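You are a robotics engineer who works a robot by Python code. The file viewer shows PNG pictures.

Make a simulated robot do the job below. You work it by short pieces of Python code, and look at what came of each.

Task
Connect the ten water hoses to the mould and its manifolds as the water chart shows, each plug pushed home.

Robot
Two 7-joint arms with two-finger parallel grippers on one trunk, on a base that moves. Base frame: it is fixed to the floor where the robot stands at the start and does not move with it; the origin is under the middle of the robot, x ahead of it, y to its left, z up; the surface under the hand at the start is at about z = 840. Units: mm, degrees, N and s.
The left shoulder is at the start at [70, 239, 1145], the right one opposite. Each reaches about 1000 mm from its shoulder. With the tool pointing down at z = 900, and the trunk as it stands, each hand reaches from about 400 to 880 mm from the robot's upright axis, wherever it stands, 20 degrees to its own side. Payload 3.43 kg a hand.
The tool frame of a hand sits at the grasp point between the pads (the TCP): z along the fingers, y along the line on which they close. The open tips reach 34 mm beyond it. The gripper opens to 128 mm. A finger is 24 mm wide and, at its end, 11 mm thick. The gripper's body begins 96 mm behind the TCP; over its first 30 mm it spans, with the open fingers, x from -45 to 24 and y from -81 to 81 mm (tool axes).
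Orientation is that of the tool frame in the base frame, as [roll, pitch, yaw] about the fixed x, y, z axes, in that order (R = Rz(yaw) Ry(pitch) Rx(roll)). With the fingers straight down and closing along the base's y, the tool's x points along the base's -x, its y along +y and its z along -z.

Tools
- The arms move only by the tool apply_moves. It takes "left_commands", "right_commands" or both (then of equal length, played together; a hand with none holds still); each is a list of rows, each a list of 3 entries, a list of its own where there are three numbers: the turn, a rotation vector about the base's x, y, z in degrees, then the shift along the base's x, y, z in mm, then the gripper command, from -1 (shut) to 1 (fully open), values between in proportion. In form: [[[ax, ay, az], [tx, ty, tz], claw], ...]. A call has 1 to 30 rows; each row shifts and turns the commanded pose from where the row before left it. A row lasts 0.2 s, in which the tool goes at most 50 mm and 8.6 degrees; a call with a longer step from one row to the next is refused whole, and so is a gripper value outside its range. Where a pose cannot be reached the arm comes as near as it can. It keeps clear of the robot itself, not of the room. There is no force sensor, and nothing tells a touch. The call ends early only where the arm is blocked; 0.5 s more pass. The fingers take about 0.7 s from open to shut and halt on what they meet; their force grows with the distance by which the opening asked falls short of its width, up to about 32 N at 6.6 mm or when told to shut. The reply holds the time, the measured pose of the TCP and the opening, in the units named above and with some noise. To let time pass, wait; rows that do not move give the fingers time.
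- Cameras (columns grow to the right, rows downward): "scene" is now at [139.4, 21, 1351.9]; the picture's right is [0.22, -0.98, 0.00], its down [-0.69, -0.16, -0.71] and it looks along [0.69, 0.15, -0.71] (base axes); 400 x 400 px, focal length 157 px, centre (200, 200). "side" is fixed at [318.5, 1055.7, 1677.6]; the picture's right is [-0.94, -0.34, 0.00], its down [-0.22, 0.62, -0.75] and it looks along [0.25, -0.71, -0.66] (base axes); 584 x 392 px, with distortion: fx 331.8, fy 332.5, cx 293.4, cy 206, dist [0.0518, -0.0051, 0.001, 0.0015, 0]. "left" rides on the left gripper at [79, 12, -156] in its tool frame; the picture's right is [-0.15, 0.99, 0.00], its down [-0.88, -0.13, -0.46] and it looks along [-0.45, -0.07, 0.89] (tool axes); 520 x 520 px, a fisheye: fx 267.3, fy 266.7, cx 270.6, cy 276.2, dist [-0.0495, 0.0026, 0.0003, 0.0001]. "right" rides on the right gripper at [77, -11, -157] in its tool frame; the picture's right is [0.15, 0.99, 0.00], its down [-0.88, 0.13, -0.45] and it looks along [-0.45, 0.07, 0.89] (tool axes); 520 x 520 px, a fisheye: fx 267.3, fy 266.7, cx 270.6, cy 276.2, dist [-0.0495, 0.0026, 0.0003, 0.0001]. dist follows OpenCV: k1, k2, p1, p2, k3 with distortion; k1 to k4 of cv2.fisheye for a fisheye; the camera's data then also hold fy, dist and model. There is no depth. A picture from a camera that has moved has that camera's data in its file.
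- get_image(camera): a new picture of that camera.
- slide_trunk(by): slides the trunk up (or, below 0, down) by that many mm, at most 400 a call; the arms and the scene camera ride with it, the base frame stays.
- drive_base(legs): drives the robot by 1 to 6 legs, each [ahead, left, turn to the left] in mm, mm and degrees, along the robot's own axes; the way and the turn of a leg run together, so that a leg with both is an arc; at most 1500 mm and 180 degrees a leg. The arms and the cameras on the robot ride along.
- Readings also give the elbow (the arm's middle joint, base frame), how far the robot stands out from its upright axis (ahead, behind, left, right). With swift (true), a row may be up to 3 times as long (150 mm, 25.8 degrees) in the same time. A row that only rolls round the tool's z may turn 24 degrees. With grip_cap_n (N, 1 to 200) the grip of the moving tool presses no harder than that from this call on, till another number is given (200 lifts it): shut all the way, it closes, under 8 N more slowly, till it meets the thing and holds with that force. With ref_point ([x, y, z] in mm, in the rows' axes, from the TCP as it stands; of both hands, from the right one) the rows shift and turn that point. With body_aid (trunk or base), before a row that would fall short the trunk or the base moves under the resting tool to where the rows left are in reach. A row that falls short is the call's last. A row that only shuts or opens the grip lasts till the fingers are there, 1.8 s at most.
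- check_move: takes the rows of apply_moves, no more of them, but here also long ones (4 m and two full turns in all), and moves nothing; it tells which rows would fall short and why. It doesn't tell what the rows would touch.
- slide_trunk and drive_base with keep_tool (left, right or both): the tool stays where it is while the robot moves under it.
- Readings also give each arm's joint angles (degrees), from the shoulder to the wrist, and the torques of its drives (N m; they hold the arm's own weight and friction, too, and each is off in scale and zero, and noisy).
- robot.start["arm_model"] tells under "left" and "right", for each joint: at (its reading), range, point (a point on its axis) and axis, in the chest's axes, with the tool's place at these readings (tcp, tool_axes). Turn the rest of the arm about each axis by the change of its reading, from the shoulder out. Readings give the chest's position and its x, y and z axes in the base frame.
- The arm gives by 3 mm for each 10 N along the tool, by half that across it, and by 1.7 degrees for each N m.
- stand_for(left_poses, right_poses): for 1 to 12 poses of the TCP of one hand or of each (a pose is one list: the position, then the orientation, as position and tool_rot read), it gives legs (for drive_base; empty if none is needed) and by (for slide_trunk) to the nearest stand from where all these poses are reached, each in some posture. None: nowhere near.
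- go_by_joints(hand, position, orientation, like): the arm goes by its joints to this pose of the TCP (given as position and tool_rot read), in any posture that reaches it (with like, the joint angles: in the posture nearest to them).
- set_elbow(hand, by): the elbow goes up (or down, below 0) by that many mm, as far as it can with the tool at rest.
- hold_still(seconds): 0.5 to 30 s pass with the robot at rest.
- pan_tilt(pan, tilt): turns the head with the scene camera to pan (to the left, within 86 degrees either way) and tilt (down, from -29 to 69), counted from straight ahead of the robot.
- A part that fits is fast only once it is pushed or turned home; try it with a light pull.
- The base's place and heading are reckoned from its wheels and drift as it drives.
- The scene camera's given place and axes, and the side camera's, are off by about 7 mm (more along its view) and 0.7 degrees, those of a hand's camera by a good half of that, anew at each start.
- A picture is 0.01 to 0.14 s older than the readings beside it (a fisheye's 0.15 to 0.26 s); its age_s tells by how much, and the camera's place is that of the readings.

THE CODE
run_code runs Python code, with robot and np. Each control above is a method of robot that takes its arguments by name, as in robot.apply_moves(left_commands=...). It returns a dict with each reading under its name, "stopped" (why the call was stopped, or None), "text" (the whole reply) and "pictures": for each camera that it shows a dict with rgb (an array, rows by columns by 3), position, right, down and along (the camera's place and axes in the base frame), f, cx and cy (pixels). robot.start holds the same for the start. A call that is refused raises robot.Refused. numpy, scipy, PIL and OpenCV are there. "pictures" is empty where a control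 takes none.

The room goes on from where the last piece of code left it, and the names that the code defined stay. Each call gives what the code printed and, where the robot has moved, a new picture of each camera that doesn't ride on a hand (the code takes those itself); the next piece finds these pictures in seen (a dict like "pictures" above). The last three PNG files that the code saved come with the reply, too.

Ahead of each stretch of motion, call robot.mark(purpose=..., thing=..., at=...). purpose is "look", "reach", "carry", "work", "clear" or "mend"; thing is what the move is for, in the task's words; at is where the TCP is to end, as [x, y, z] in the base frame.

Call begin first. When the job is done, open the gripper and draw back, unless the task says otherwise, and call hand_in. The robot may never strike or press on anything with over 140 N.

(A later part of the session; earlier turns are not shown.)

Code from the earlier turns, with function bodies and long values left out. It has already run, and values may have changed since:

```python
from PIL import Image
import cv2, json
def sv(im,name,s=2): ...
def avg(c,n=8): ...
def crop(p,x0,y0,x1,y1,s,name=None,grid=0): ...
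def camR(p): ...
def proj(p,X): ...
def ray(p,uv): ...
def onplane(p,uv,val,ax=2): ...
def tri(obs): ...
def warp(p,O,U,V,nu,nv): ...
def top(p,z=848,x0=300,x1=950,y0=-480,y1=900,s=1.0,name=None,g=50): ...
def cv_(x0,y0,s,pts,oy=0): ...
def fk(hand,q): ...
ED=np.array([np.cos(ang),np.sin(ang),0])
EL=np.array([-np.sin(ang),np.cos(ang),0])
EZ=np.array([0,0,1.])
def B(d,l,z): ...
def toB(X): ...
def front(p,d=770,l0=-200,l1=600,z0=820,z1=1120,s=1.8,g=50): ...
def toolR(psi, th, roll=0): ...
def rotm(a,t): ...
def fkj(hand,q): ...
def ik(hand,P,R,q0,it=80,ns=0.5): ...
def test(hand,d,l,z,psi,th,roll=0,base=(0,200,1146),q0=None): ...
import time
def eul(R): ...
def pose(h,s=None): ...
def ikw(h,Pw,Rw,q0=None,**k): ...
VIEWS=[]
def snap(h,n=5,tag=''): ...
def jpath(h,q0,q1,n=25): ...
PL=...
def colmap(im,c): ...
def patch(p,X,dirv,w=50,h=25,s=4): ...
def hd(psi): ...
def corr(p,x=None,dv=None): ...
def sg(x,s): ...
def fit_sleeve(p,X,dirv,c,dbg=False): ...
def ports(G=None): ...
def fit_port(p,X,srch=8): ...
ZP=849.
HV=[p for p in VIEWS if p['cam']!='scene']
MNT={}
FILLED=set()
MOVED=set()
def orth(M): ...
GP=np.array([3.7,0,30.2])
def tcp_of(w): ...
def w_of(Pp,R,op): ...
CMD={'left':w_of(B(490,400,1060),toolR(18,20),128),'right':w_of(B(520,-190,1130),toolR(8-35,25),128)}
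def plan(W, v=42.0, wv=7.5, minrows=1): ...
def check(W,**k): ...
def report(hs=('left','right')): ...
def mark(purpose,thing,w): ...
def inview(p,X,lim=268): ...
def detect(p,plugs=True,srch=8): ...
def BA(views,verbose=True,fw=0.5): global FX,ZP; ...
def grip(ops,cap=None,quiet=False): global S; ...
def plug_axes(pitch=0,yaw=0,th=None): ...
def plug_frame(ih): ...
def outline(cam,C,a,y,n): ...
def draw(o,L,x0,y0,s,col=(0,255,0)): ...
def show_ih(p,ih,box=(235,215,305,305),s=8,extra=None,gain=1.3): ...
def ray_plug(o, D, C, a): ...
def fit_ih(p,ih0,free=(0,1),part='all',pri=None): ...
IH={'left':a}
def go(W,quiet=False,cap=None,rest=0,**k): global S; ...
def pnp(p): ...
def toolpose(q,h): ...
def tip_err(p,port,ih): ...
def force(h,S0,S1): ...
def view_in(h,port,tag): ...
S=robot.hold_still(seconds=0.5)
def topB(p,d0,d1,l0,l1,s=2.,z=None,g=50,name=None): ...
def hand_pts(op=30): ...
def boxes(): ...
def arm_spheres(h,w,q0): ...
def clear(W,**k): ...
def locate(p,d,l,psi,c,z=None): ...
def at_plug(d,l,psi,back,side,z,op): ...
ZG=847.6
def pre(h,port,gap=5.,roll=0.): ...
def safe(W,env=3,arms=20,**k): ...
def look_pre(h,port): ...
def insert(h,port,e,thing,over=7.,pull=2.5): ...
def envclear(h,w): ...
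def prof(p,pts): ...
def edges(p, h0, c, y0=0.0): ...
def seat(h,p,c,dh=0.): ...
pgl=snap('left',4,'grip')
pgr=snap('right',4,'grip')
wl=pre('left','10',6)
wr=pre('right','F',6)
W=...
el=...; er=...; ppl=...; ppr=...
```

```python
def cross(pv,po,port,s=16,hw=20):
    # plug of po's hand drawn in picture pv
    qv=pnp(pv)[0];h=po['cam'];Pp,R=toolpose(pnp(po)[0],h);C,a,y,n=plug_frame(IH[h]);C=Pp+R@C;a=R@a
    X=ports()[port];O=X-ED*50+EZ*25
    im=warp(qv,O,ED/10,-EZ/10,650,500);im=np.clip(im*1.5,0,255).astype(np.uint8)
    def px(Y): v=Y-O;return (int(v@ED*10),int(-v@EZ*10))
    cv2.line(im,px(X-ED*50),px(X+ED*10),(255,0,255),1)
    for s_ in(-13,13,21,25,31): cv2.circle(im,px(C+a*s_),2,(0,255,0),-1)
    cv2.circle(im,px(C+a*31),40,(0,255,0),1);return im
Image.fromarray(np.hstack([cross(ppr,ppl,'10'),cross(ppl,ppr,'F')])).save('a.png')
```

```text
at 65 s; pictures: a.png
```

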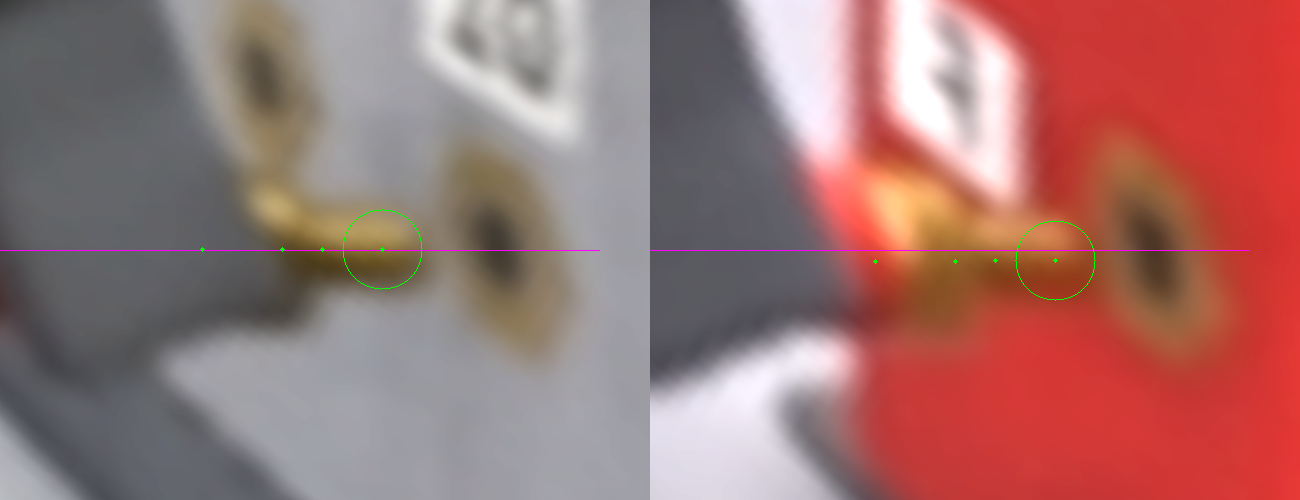

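```python
def insert(job,thing,over=7.5,pull=2.7):
    # job: {hand:(port,e)}
    S0=S;w0={};face={};b0={}
    for h,(port,e) in job.items():
        w0[h]=CMD[h].copy();w0[h][1]-=e[1];w0[h][2]-=e[2];face[h]=w0[h][0]-e[0];b0[h]=w_of(*pose(h),0)[0]-CMD[h][0]
    def at(h,x): w=w0[h].copy();w[0]=face[h]+x;return w
    def dep(h): return w_of(*pose(h),0)[0]-b0[h]-face[h]
    h0=list(job)[0]
    mark('work',f"{thing}, plug into port {' and '.join(j[0] for j in job.values())}",at(h0,14))
    go({h:[at(h,min(-1.,job[h][1][0]+3)),at(h,9)] for h in job},v=6,quiet=True)
    for h in job: print(h,'feed depth %.1f'%dep(h),'F',force(h,S0,S)[0])
    if any(dep(h)<4.0 for h in job): print('BLOCKED');return None
    go({h:[at(h,14.5+over)] for h in job},v=6,quiet=True,rest=1)
    D={h:dep(h) for h in job}
    for h in job: print(h,'press depth %.1f'%D[h],'F',force(h,S0,S)[0])
    go({h:[at(h,np.clip(D[h],13.5,15.5)-pull)] for h in job},v=8,quiet=True,rest=2)
    ims=[];OK=True
    for h in job:
        print(h,'pull: cmd %.1f depth %.1f'%(CMD[h][0]-face[h],dep(h)),'F',force(h,S0,S)[0],'open',S[h+'_opening'],'t',S['time'])
        p2,e2=view_in(h,job[h][0],'pull');ok=e2[0]>12.8 and e2[0]-(CMD[h][0]-face[h])>1.2
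        print(job[h][0],'HOME' if ok else 'CHECK');OK&=ok;ims.append(show_ih(p2,IH[h]))
        if ok: FILLED.add(job[h][0])
    Image.fromarray(np.hstack(ims)).save('ins.png');return OK
er[2]=-0.5
insert({'left':('10',el),'right':('F',er)},'red hose')
```

```text
left feed depth 7.6 F [ 3.22 -1.29 -1.46]
right feed depth 7.7 F [ 2.79 -0.36 -0.52]
left press depth 13.9 F [16.91 -3.96 -0.58]
right press depth 14.9 F [15.62 -0.63 -1.1 ]
left pull: cmd 11.2 depth 14.1 F [-6.57  0.55 -0.24] open 14.3 t 69.0
left 10: tip-port (d,l,z) [15.15 -0.15  0.47] plug yaw 0.1 pitch-up 0.5 n 7 rms 0.05 vis-reading [-0.2   0.95 -0.78  0.01 -0.01  0.04]
10 HOME
right pull: cmd 12.2 depth 14.3 F [-4.03 -1.47  0.92] open 14.6 t 69.0
right F: tip-port (d,l,z) [14.97  0.58 -0.48] plug yaw 0.1 pitch-up 0.1 n 4 rms 0.13 vis-reading [ 0.89  0.1  -1.28  0.13 -0.07  0.17]
F HOME
at 69 s; pictures: scene, side, ins.png
```

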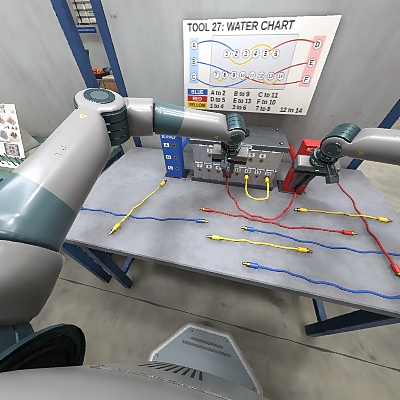

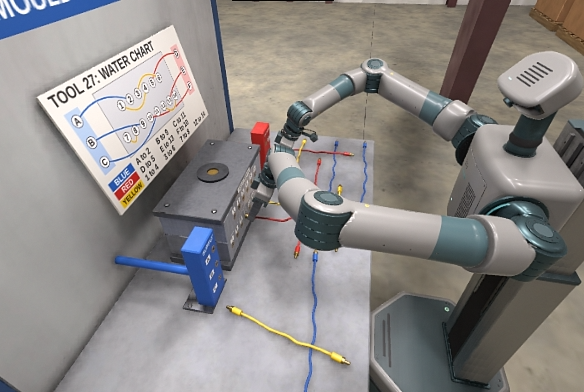

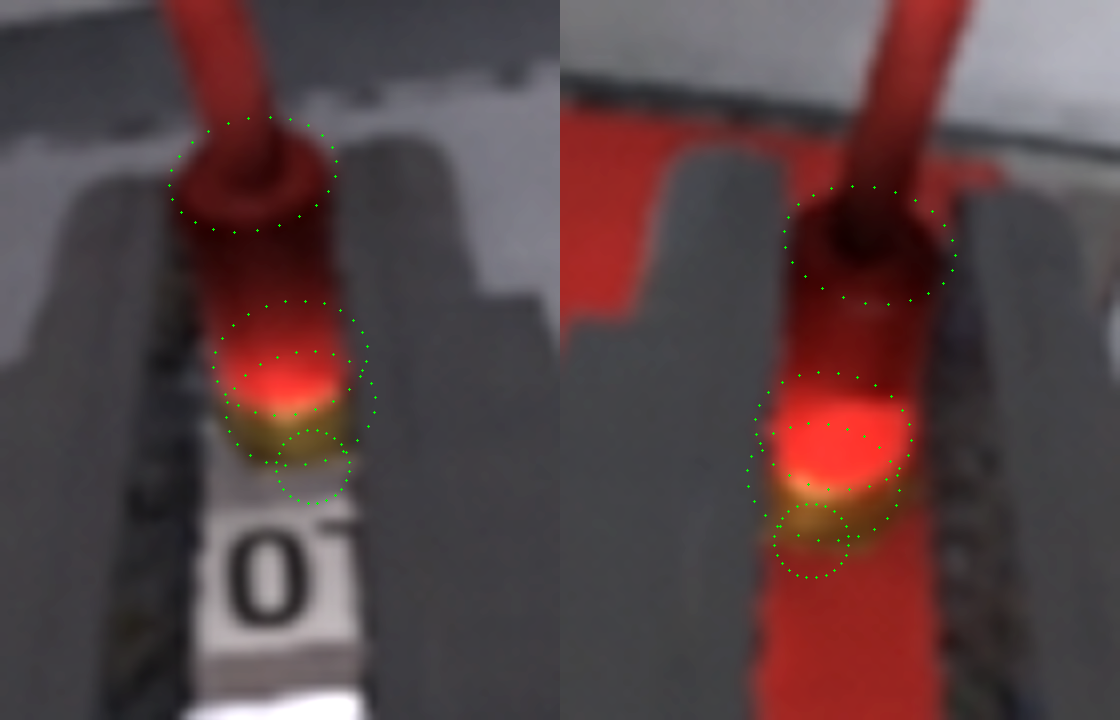

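```python
pl=snap('left',4,'x');pr=snap('right',4,'x');detect(pl,False);detect(pr,False)
def side_view(p,port,s=8):
    q=pnp(p)[0];X=ports()[port];im,O,U,V=patch(q,X-ED*15,ED,35,16,s);im=im.copy()
    cam=q;t=np.linspace(0,2*np.pi,41)[:,None];nrm=np.cross(U,V)
    for s_ in(0,-8,-34):
        Y=X+ED*s_+8*(np.cos(t)*EL+np.sin(t)*EZ);D=Y-q['position'];k=((O-q['position'])@nrm)/(D@nrm);Z=q['position']+D*k[:,None]-O
        vis=((Y-X-ED*s_)*D).sum(1)<0
        for z,v in zip(Z,vis):
            if v: cv2.circle(im,(int(z@U/(U@U)),int(z@V/(V@V))),1,(0,255,0),-1)
    cv2.putText(im,port,(4,18),0,0.6,(0,255,0),2);return im
Image.fromarray(np.vstack([np.hstack([side_view(ppl,'12'),side_view(ppl,'14')]),np.hstack([side_view(ppr,'12'),side_view(ppr,'14')])])).save('a.png')
A=locate(ppl,*PL['R2l'][1:],'r');locate(pl,*PL['R2l'][1:],'r');Bq=locate(ppr,*PL['R2r'][1:],'r');print(PL['R2l'],PL['R2r'])
pS=snap('scene',4);topB(corr(pS),350,850,-480,500,1.4,name='b.png')
```

```text
plug at 589.7 280.2 psi 90.1 rms 0.14
plug at 588.2 280.2 psi 89.9 rms 0.14
plug at 587.3 -240.9 psi -89.3 rms 0.13
('r', 587.3366351712388, 280.2578452314958, 90) ('r', 586.1825224596631, -243.1901882530016, -90)
at 69 s; pictures: a.png, b.png
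```

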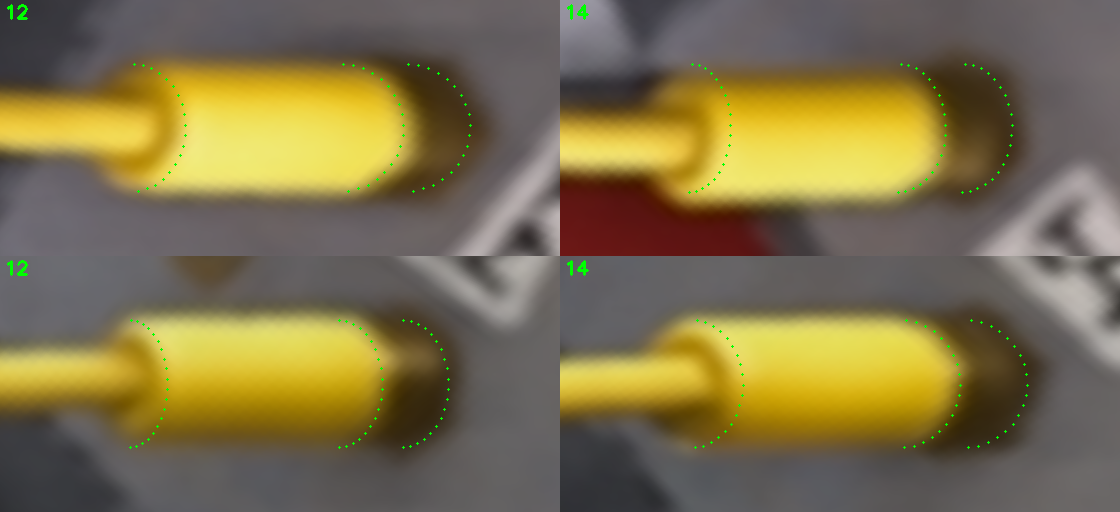

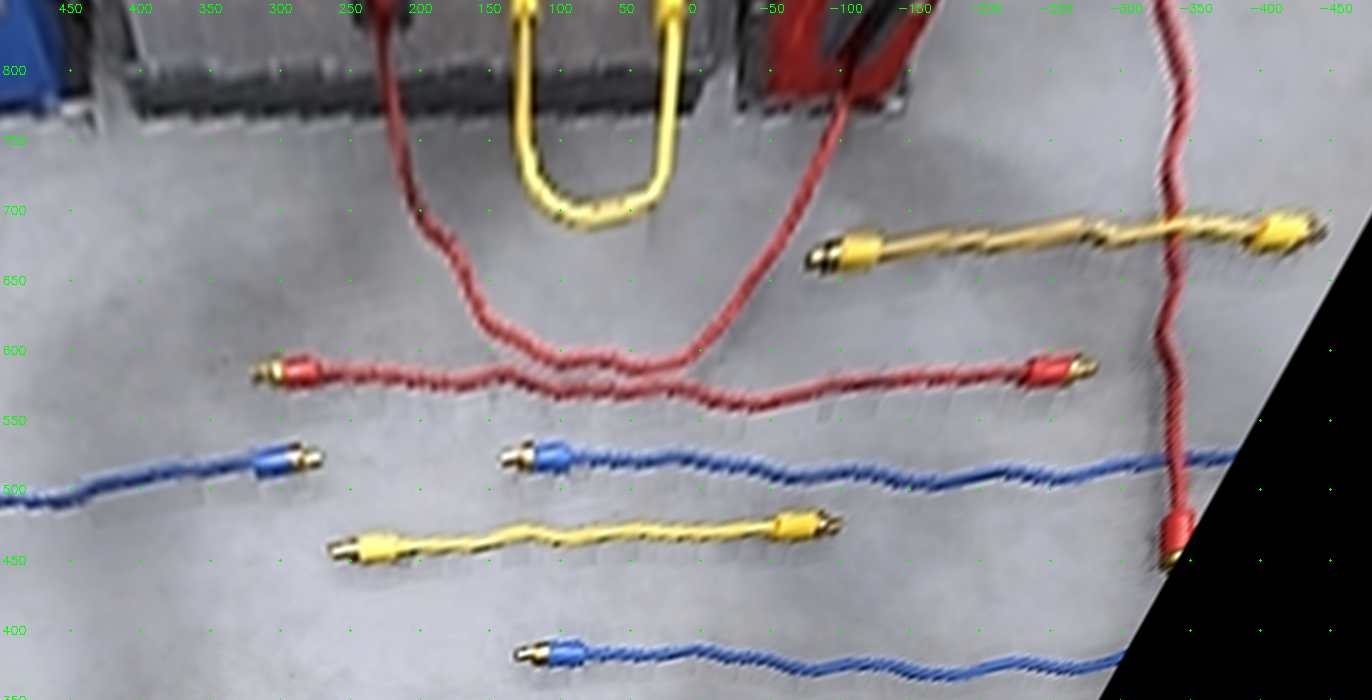

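```python
def off_port(h,up=55):
    w=CMD[h].copy();w[0]-=0.5*up;w[2]+=up;w[6]=28;return w
def reach_path(h,d,l,psi,op=34,back=3.5,via=None,from_port=True):
    wg=np.array(at_plug(d,l,psi,back,0,ZG,op));wh=wg.copy();wh[2]+=38
    w0=off_port(h) if from_port else CMD[h].copy()
    wm=w0*.4+wh*.6;wm[2]=max(w0[2]-5,ZG+95)
    if via is not None: wm=np.array(via,float)
    return ([w0] if from_port else [])+[wm,wh,wg]
def release(hs,thing):
    mark('clear',thing,CMD[hs[0]]);grip({h:28 for h in hs},quiet=True)
def close(cs):
    global PGR
    grip({h:0 for h in cs});PGR={h:snap(h,4,'grip') for h in cs}
    Image.fromarray(np.hstack([seat(h,PGR[h],c) for h,c in cs.items()])).save('seat.png')
CMD['left'][6]=CMD['right'][6]=28
W={'left':reach_path('left',588.3,280.2,90),'right':reach_path('right',586.8,-242,-89.5)}
if safe(W):
    release(['left','right'],'red hose, plugs in 10 and F')
    mark('reach','second red hose, both plugs',W['left'][-1]);go(W,quiet=True);MOVED|={'R2','Y3'}
    close({'left':'r','right':'r'})
```

```text
N 17 {'left jointmargin': (22.6, 13), 'left mould': (12.0, 0), 'right jointmargin': (18.2, 14), 'right ret': (21.4, 0), 'arms': (135.8, 11)}
17 rows: every row is in reach
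t 74.9
left cmd [588.3 276.7 847.6  90.   25.    0.    0. ] meas-cmd [-0.07 -0.72  0.18 -0.02  0.1   0.18] open 14.5 q [ 100.    9. -113.   92.  -84.   93.   -9.]
right cmd [ 586.77 -238.5   847.6   -89.5    25.      0.      0.  ] meas-cmd [ 1.26 -1.72  0.05  0.04 -0.1   0.09] open 14.2 q [ 104.   51. -119.  105. -101.   90.  -37.]
left seat [ 3.56  0.19 -1.02  0.    0.  ]
right seat [ 3.65 -0.14 -0.88  0.    0.  ]
at 75 s; pictures: scene, side, seat.png
```

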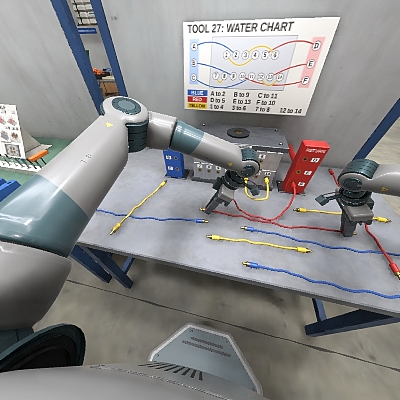

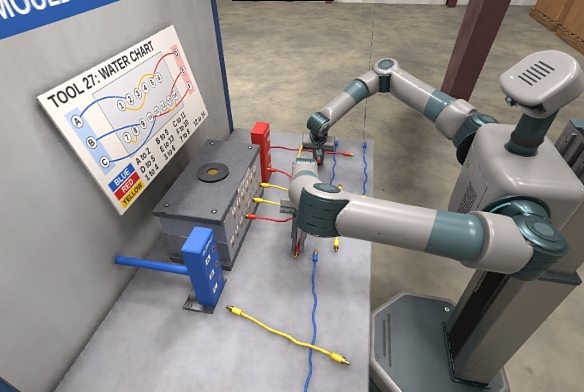

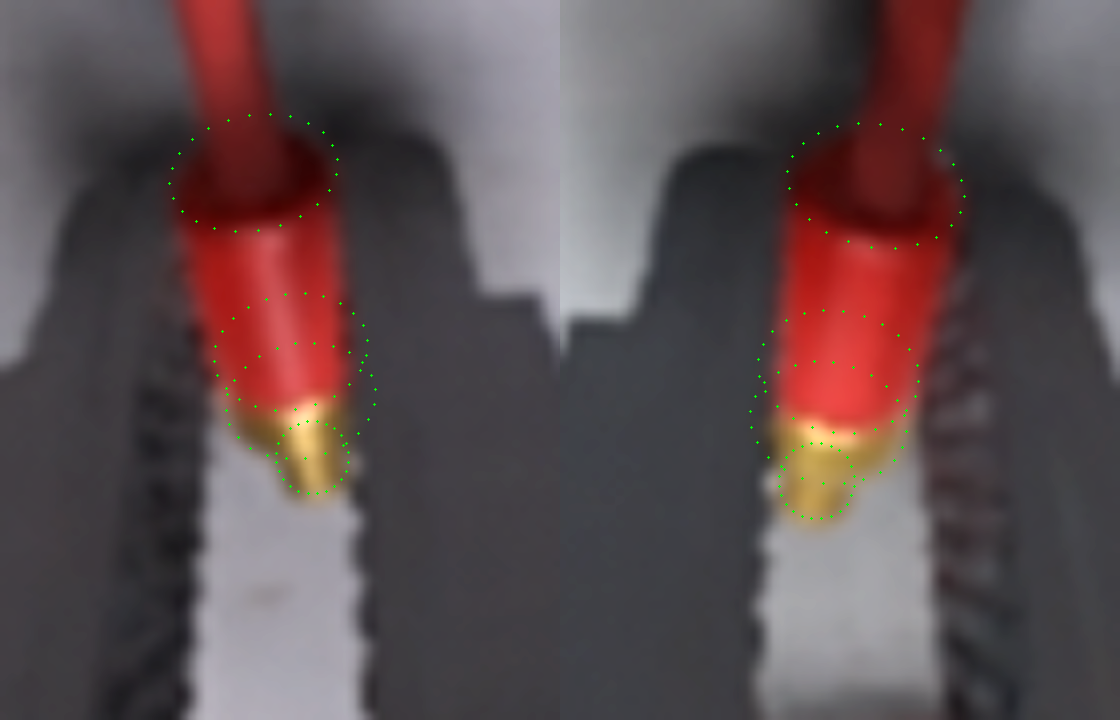

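```python
def seat(h,p,c,dh=0.):
    wm=w_of(*pose(h,p['S']),0);h0=-0.4+(847.6-CMD[h][2])-0.3*(wm[2]-CMD[h][2])+dh
    tip,yc,ss,v=edges(p,h0,c)
    cam=corr(MNT[h]);a,y,n=plug_axes();los=GP+a*tip-cam['position'];se=np.sqrt(1-(los@a/np.linalg.norm(los))**2)
    s=tip-4/se-31.3
    IH[h]=np.array([s,yc,h0,0,0]);print(h,'seat',IH[h]);return show_ih(p,IH[h],gain=1.2)
for h in PGR: seat(h,PGR[h],'r')
def arrive(job,W,thing,**k):
    global PP,EE
    if not safe(W,**k): return
    mark('carry',f"{thing}, to port {' and '.join(job.values())}",list(W.values())[0][-1]);go(W,rest=2)
    PP={};EE={};ims=[]
    for h,port in job.items():
        PP[h],EE[h],im=look_pre(h,port);ims.append(im);print(list(PP[h]['obs']))
    Image.fromarray(np.hstack([cv2.resize(PP[h]['rgb'],None,fx=1.45,fy=1.45,interpolation=cv2.INTER_CUBIC) for h in job])).save('a.png')
    Image.fromarray(np.hstack(ims)).save('b.png')
    if len(job)==2: Image.fromarray(np.hstack([cross(PP['right'],PP['left'],job['left']),cross(PP['left'],PP['right'],job['right'])])).save('c.png')
wl=pre('left','13',6,roll=-8);wr=pre('right','E',6,roll=8)
W={'left':[[584,268,890,85,25,0,0],[630,175,960,42,25,-4,0],[712,97,952,4,25,-8,0],wl],
   'right':[[583,-232,890,-85,25,0,0],[630,-150,970,-42,25,4,0],[712,-76,972,-4,25,8,0],wr]}
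arrive({'left':'13','right':'E'},W,'second red hose')
```

```text
left seat [ 2.98  0.25 -0.45  0.    0.  ]
right seat [ 3.07 -0.18 -0.41  0.    0.  ]
N 15 {'left jointmargin': (22.0, 2), 'right jointmargin': (19.4, 3), 'arms': (68.8, 14)}
15 rows: every row is in reach
t 78.9 rows 17
left cmd [731.97  90.27 914.28  -0.    25.    -8.     0.  ] meas-cmd [ 0.55 -0.72  0.19 -0.1   0.07 -0.16] open 14.5 q [ 100.    4. -103.   81. -102.   66.  -97.]
right cmd [731.39 -69.33 964.42  -0.    25.     8.     0.  ] meas-cmd [ 0.49 -1.63  0.07  0.02  0.17  0.16] open 14.1 q [ 108.   47. -108.   98.  -94.   62. -125.]
left 13: tip-port (d,l,z) [-6.48 -0.51 -0.53] plug yaw -0.1 pitch-up -0.1 n 6 rms 0.07 vis-reading [-1.03  0.29 -0.66 -0.02 -0.16 -0.03]
['1', '7', '8', '9', '11', 'E']
right E: tip-port (d,l,z) [-5.38 -0.59 -0.5 ] plug yaw 0.1 pitch-up 0.2 n 2 rms 0.06 vis-reading [ 0.13  1.   -0.69  0.07  0.01 -0.02]
['5', '6']
at 79 s; pictures: scene, side, a.png, b.png, c.png
```

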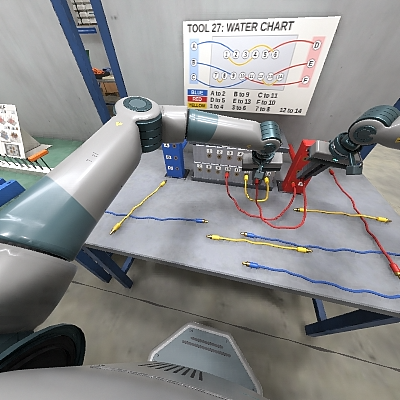

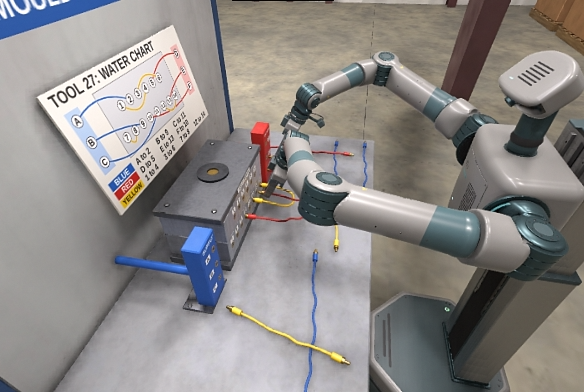

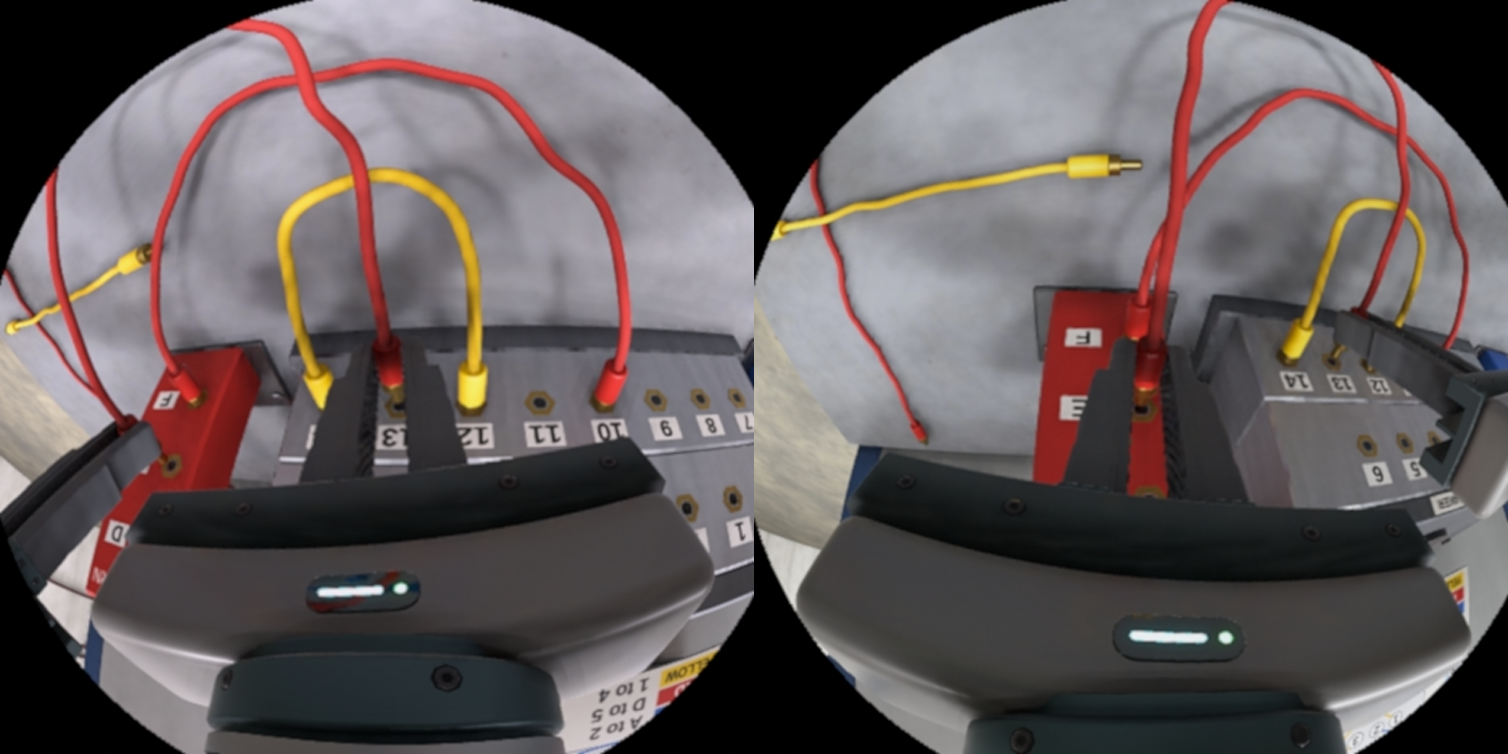

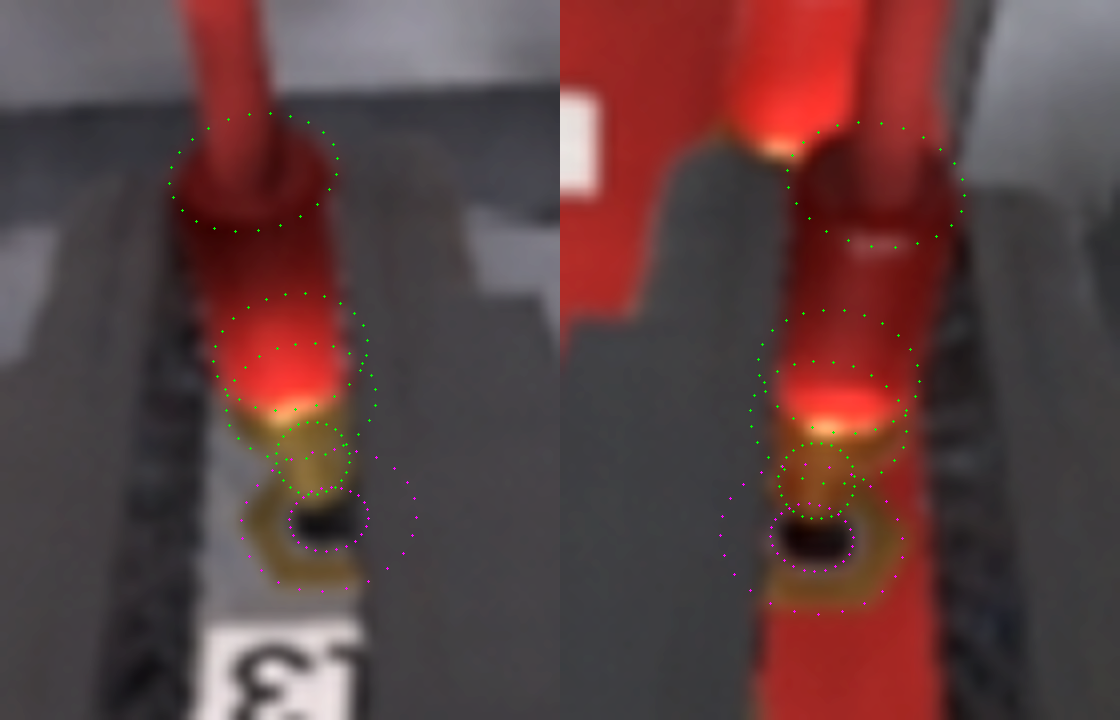

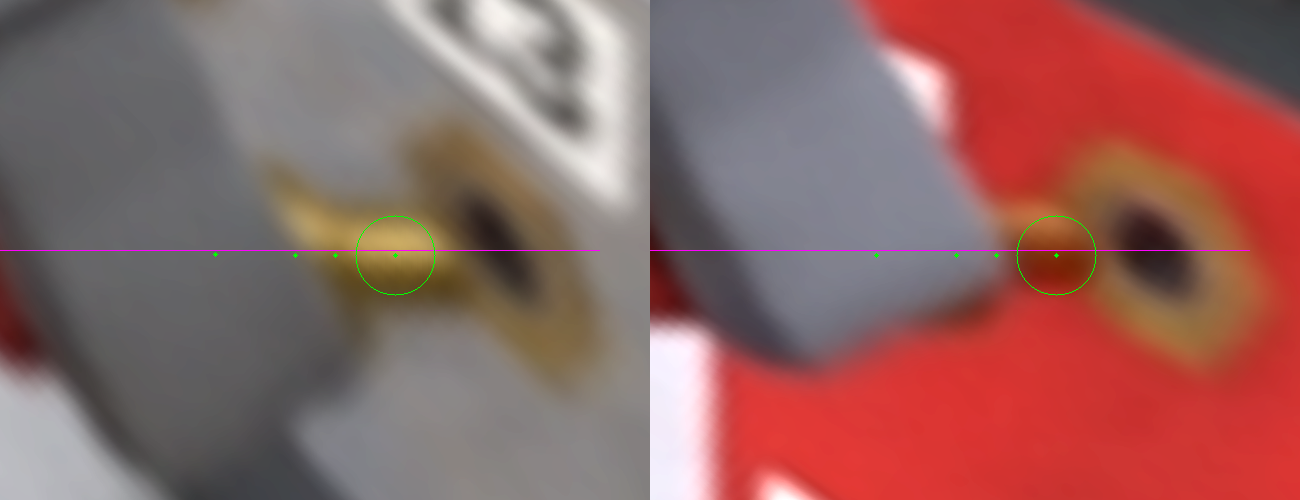

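```python
EE['right'][2]=0.;EE['left'][2]=-0.8
ok=insert({'left':('13',EE['left']),'right':('E',EE['right'])},'second red hose')
pS=snap('scene',4);topB(corr(pS),350,850,-480,900,1.05,name='a.png')
```

```text
left feed depth 6.4 F [ 3.55 -0.36  0.2 ]
right feed depth 7.9 F [ 4.06 -0.01 -0.98]
left press depth 13.2 F [14.87 -3.47  0.96]
right press depth 17.2 F [14.55  1.09 -0.26]
left pull: cmd 10.8 depth 13.9 F [-8.74  3.51 -0.66] open 14.1 t 82.8
left 13: tip-port (d,l,z) [15.15  0.31  0.97] plug yaw -0.3 pitch-up 0.6 n 4 rms 0.06 vis-reading [ 0.22 -0.23 -0.8  -0.04 -0.08 -0.22]
13 HOME
right pull: cmd 12.8 depth 15.6 F [-4.78 -1.71 -1.12] open 14.1 t 82.8
right E: tip-port (d,l,z) [15.26  0.17  0.16] plug yaw 0.2 pitch-up 0.5 n 2 rms 0.02 vis-reading [-0.19 -0.61 -0.97  0.06 -0.01  0.02]
E HOME
at 83 s; pictures: scene, side, ins.png, a.png
```

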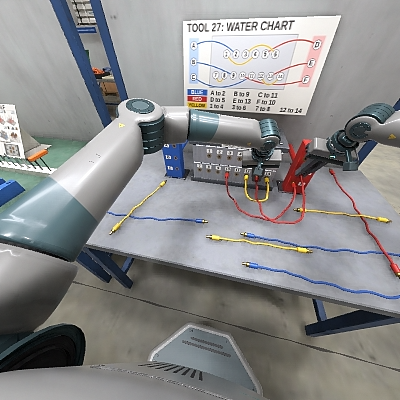

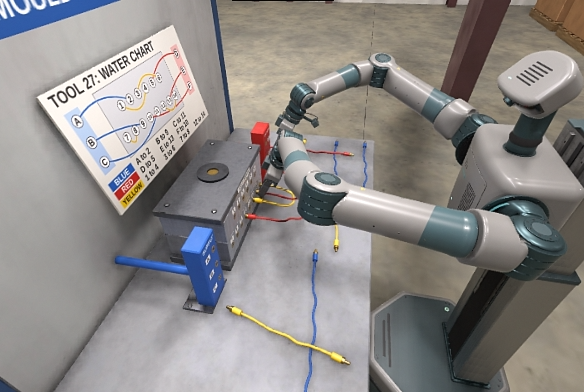

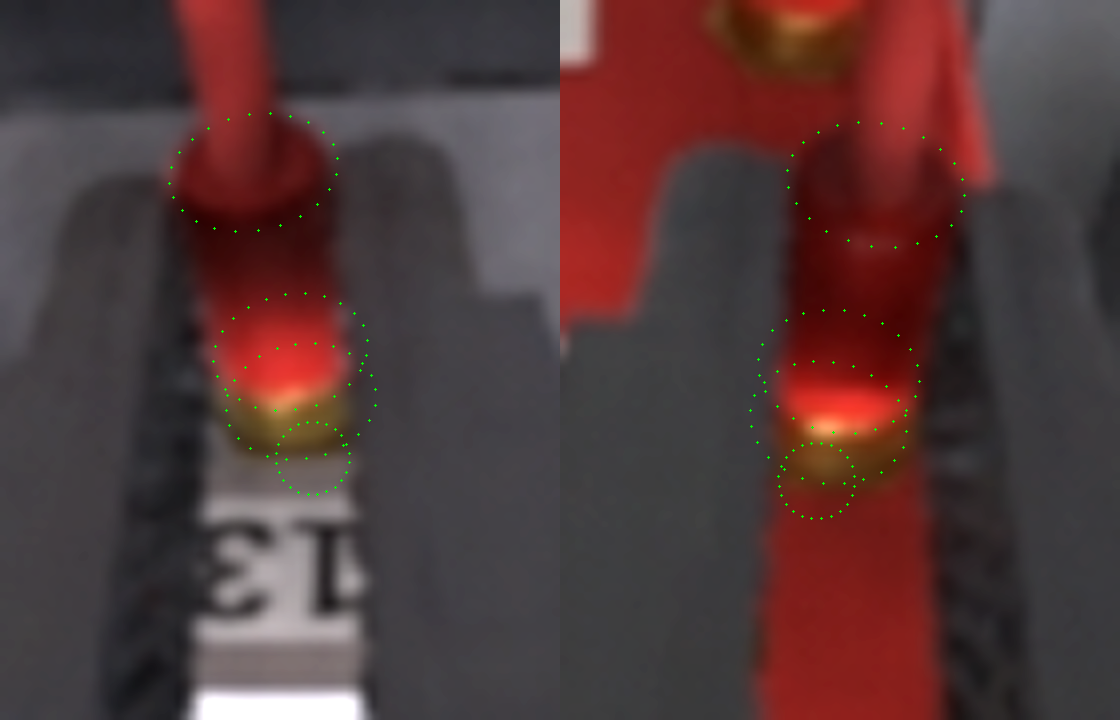

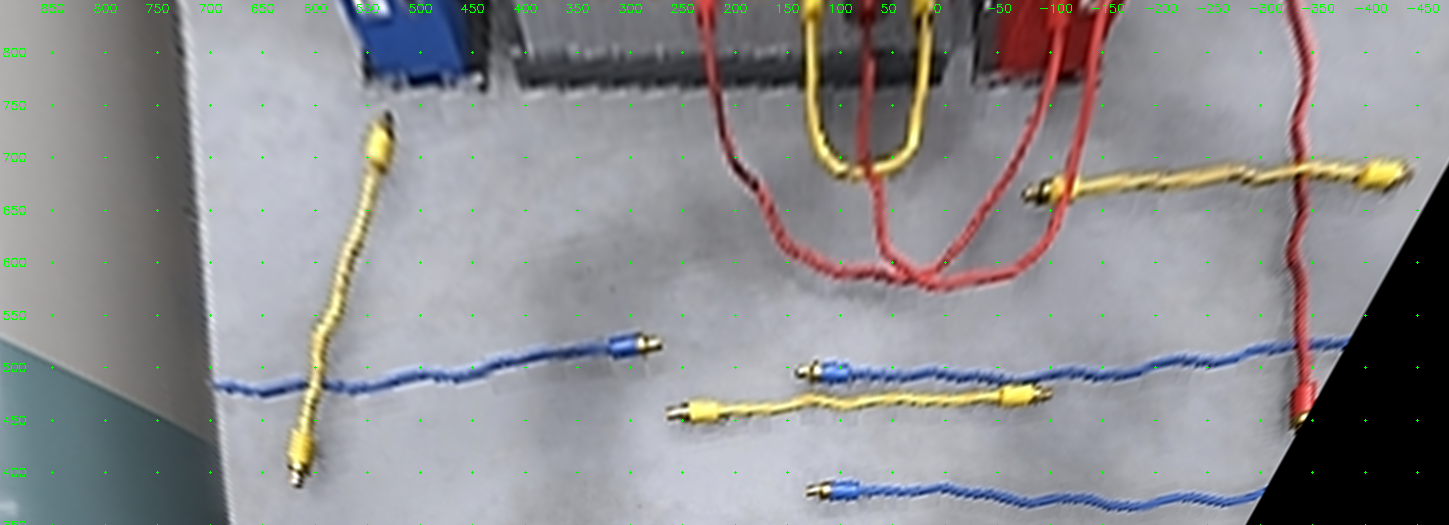

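```python
MOVED|={'B2'}
print(PL['Y4f'],PL['Y4n'],PL['B1r'],PL['B1l'])
pY=[p for p in VIEWS if p['tag']=='pre10'][0];A=locate(pY,*PL['Y4f'][1:],'y');A2=locate(HV[3],*PL['Y4f'][1:],'y')
CMD['left'][6]=CMD['right'][6]=28
wh=np.array(at_plug(A2[0],A2[1],A2[2],3,0,ZP+40,34))
w0=off_port('left');w0[1]+=7;w1=off_port('right');w1[1]-=7
W={'left':[w0,[680,330,990,-8,25,-2,34],wh],'right':[w1,[650,-50,1045,-15,25,3,34],[590,-20,1030,-35,25,0,34]]}
if safe(W):
    release(['left','right'],'second red hose, plugs in 13 and E')
    mark('reach','second yellow hose, far plug',wh);go(W,rest=2)
    pl=snap('left',4,'hovY4f');A=locate(pl,*A2,'y');sv(pl['rgb'],'a.png',2)
    pr=snap('right',4,'wait');sv(pr['rgb'],'b.png',2)
```

```text
('y', 711.4074305167513, 531.252423881433, -15) ('y', 428.30142849590067, 607.4439264926564, 165) ('b', 525.1728189851102, 303.7354024022511, -85) ('b', 482.0850023297043, 823.2381845402183, 95)
plug at 715.4 529.2 psi -16.0 rms 0.12
plug at 712.6 531.2 psi -16.2 rms 0.11
N 15 {'left jointmargin': (23.9, 15), 'left mould': (13.1, 0), 'right jointmargin': (24.4, 14), 'right ret': (12.8, 0), 'arms': (68.8, 0)}
15 rows: every row is in reach
t 88.1 rows 17
left cmd [709.67 532.01 887.57 -16.2   25.     0.    34.  ] meas-cmd [ 0.11  0.26 -0.43 -0.34 -0.2  -0.09] open 33.1 q [ 102.   55. -109.  101.  -98.   58. -147.]
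right cmd [ 590.  -20. 1030.  -35.   25.    0.   34.] meas-cmd [ 0.66  0.03 -2.32 -0.24  0.1  -0.09] open 33.2 q [ 123.   36. -111.  119.  -91.   87.  -67.]
plug at 716.3 531.1 psi -15.3 rms 0.06
at 88 s; pictures: scene, side, a.png, b.png
```

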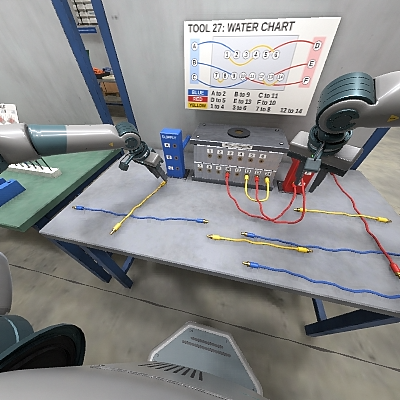

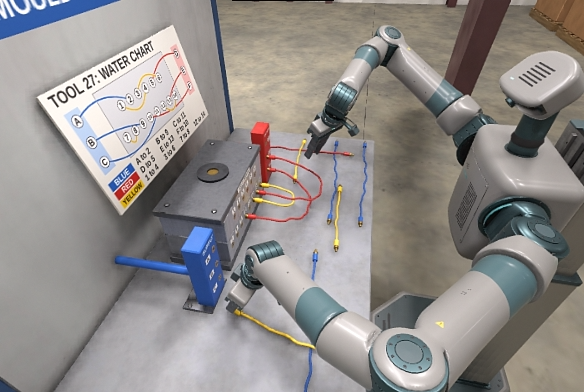

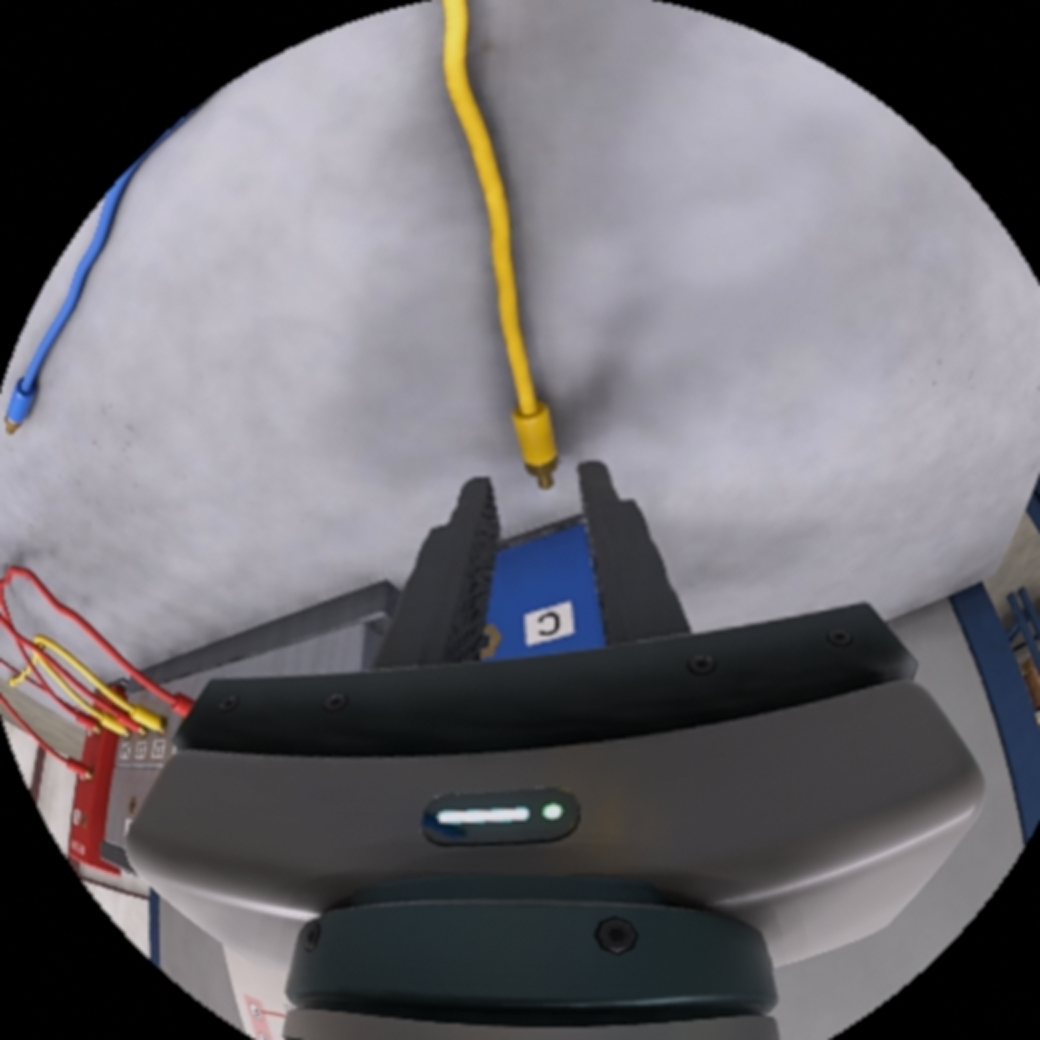

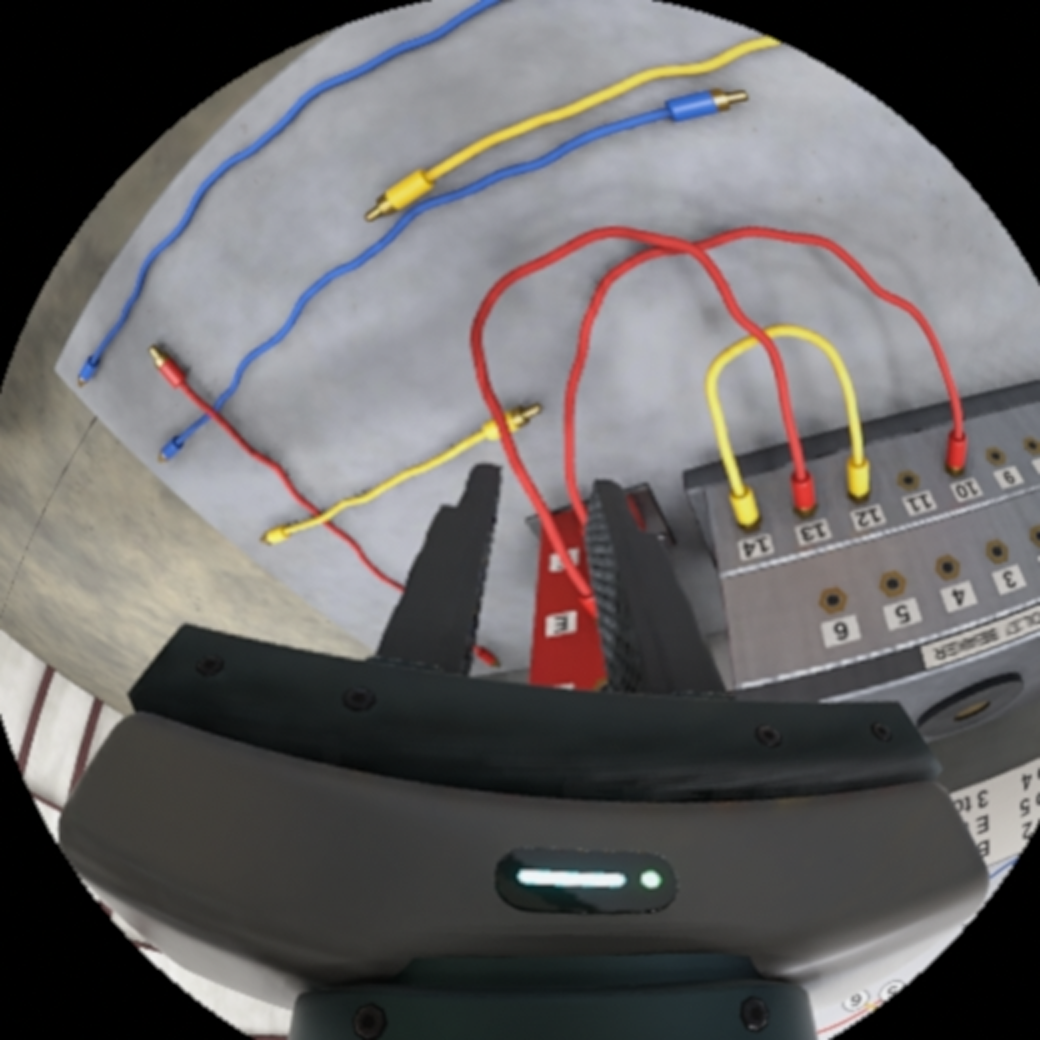

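```python
wg=at_plug(715.5,531.2,-15.5,3.5,0,ZG,34)
mark('reach','second yellow hose, far plug',wg);go({'left':[wg]},v=25,quiet=True);close({'left':'y'});MOVED.add('Y4')
W={'left':[[700,535,910,-15,25,0,0],[650,548,1020,-15,27,0,0],[610,550,1140,-15,30,0,0],[665,500,1165,-15,28,0,0]]}
safe(W,v=36)
```

```text
t 90.0
left cmd [712.13 532.14 847.6  -15.5   25.     0.     0.  ] meas-cmd [ 0.2  -1.3   0.97 -0.14  0.   -0.09] open 14.6 q [  98.   54. -109.  100. -102.   55. -145.]
left seat [ 1.22 -0.48 -0.69  0.    0.  ]
N 13 {'left jointmargin': (25.9, 4), 'arms': (367.0, 13)}
13 rows: every row is in reach
at 90 s; pictures: scene, side, seat.png
```

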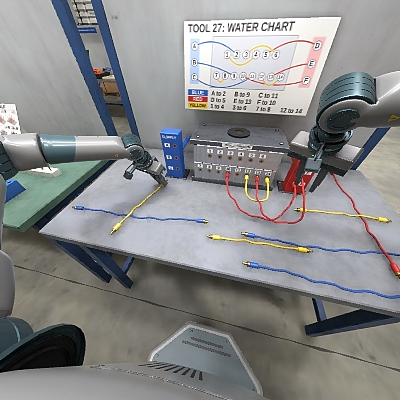

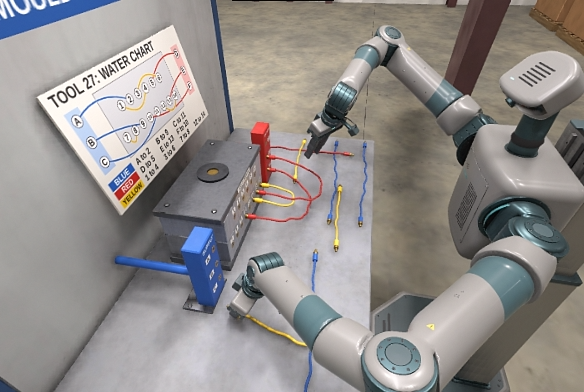

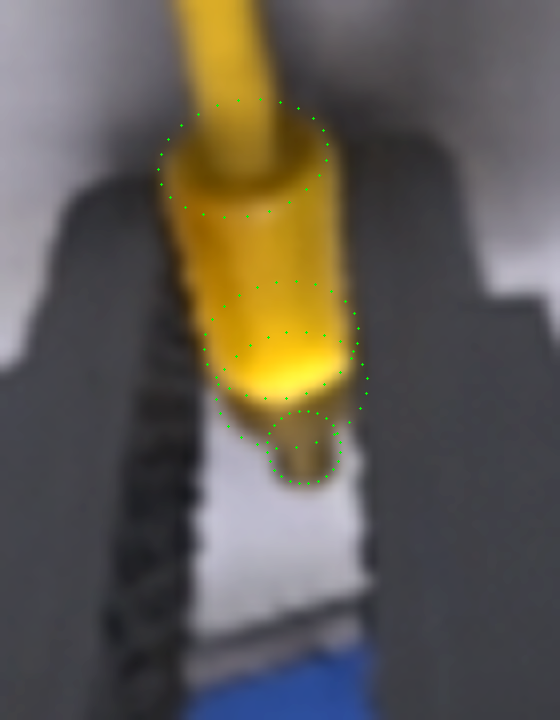

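```python
mark('carry','second yellow hose, to port 8',pre('left','8'));go(W,v=36,rest=1)
pS=snap('scene',3);pD=snap('side',3);pl=snap('left',2)
Image.fromarray(np.hstack([crop(pS,60,60,240,260,4,None,10),crop(pD,170,160,370,360,4,None,10)])).save('a.png');sv(pl['rgb'],'b.png',1.5)
```

```text
t 93.1 rows 14
left cmd [ 665.  500. 1165.  -15.   28.    0.    0.] meas-cmd [ 0.49 -1.11  0.08 -0.1  -0.1   0.  ] open 14.6 q [ 124.   52.  -98.  100.  -82.   82. -146.]
at 93 s; pictures: scene, side, a.png, b.png
```

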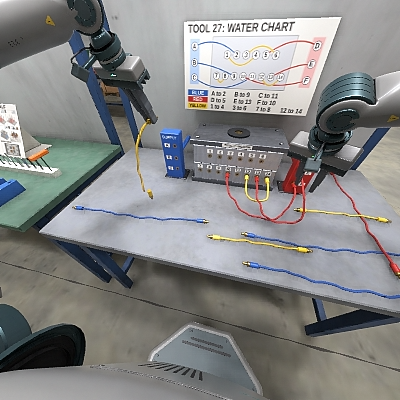

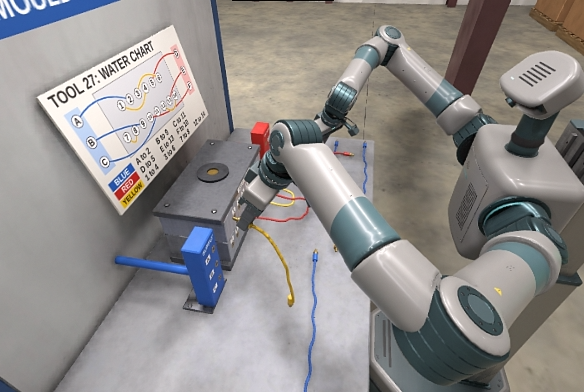

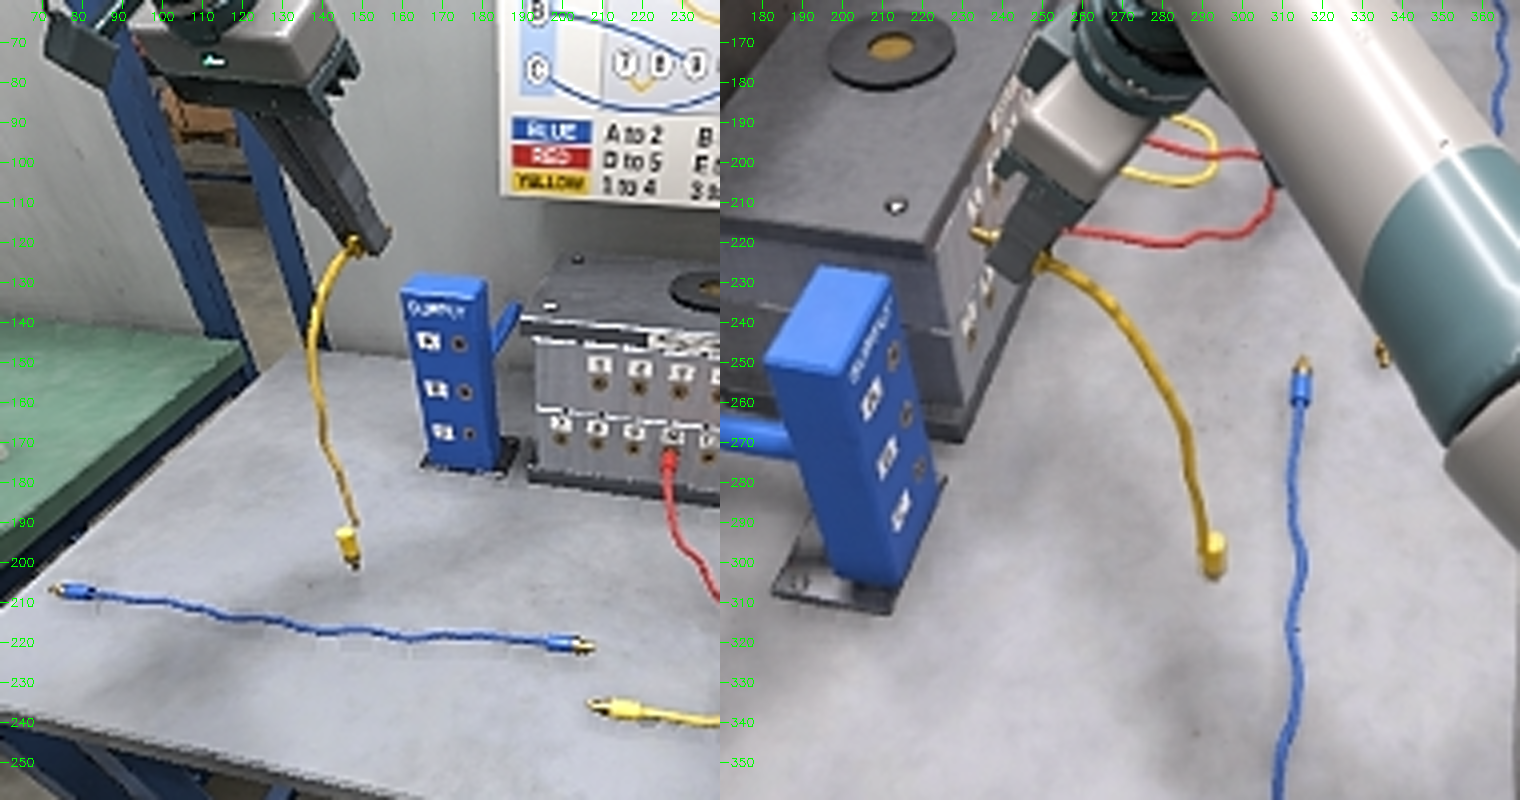

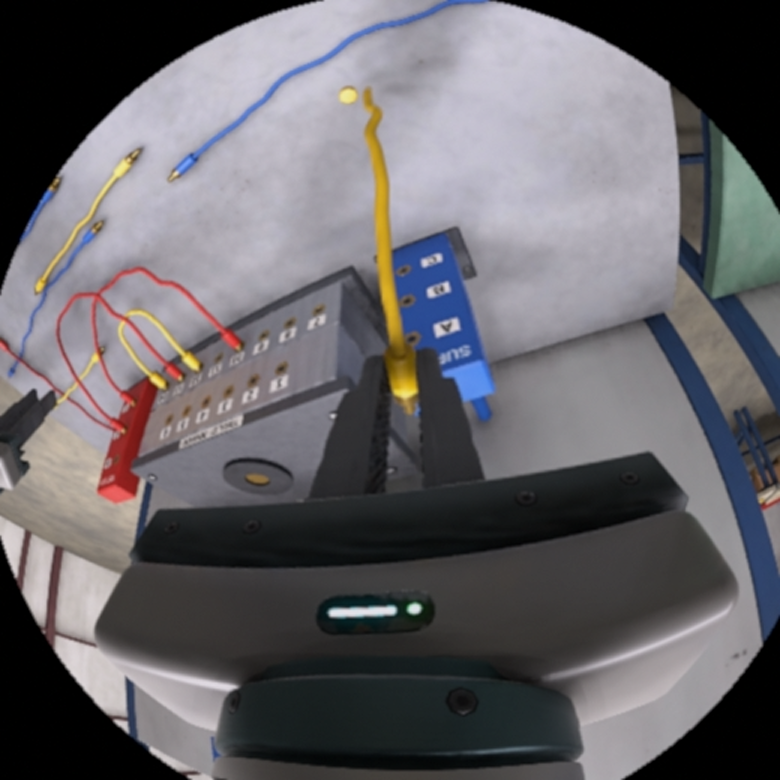

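```python
time.sleep(1.0)
pS=snap('scene',1);pD=snap('side',1);pl=snap('left',1)
Image.fromarray(np.hstack([crop(pS,110,110,200,230,5,None,10),crop(pD,235,200,325,320,5,None,10),crop(pl,200,20,290,140,5,None,10)])).save('a.png')
```

```text
at 95 s; pictures: a.png
```

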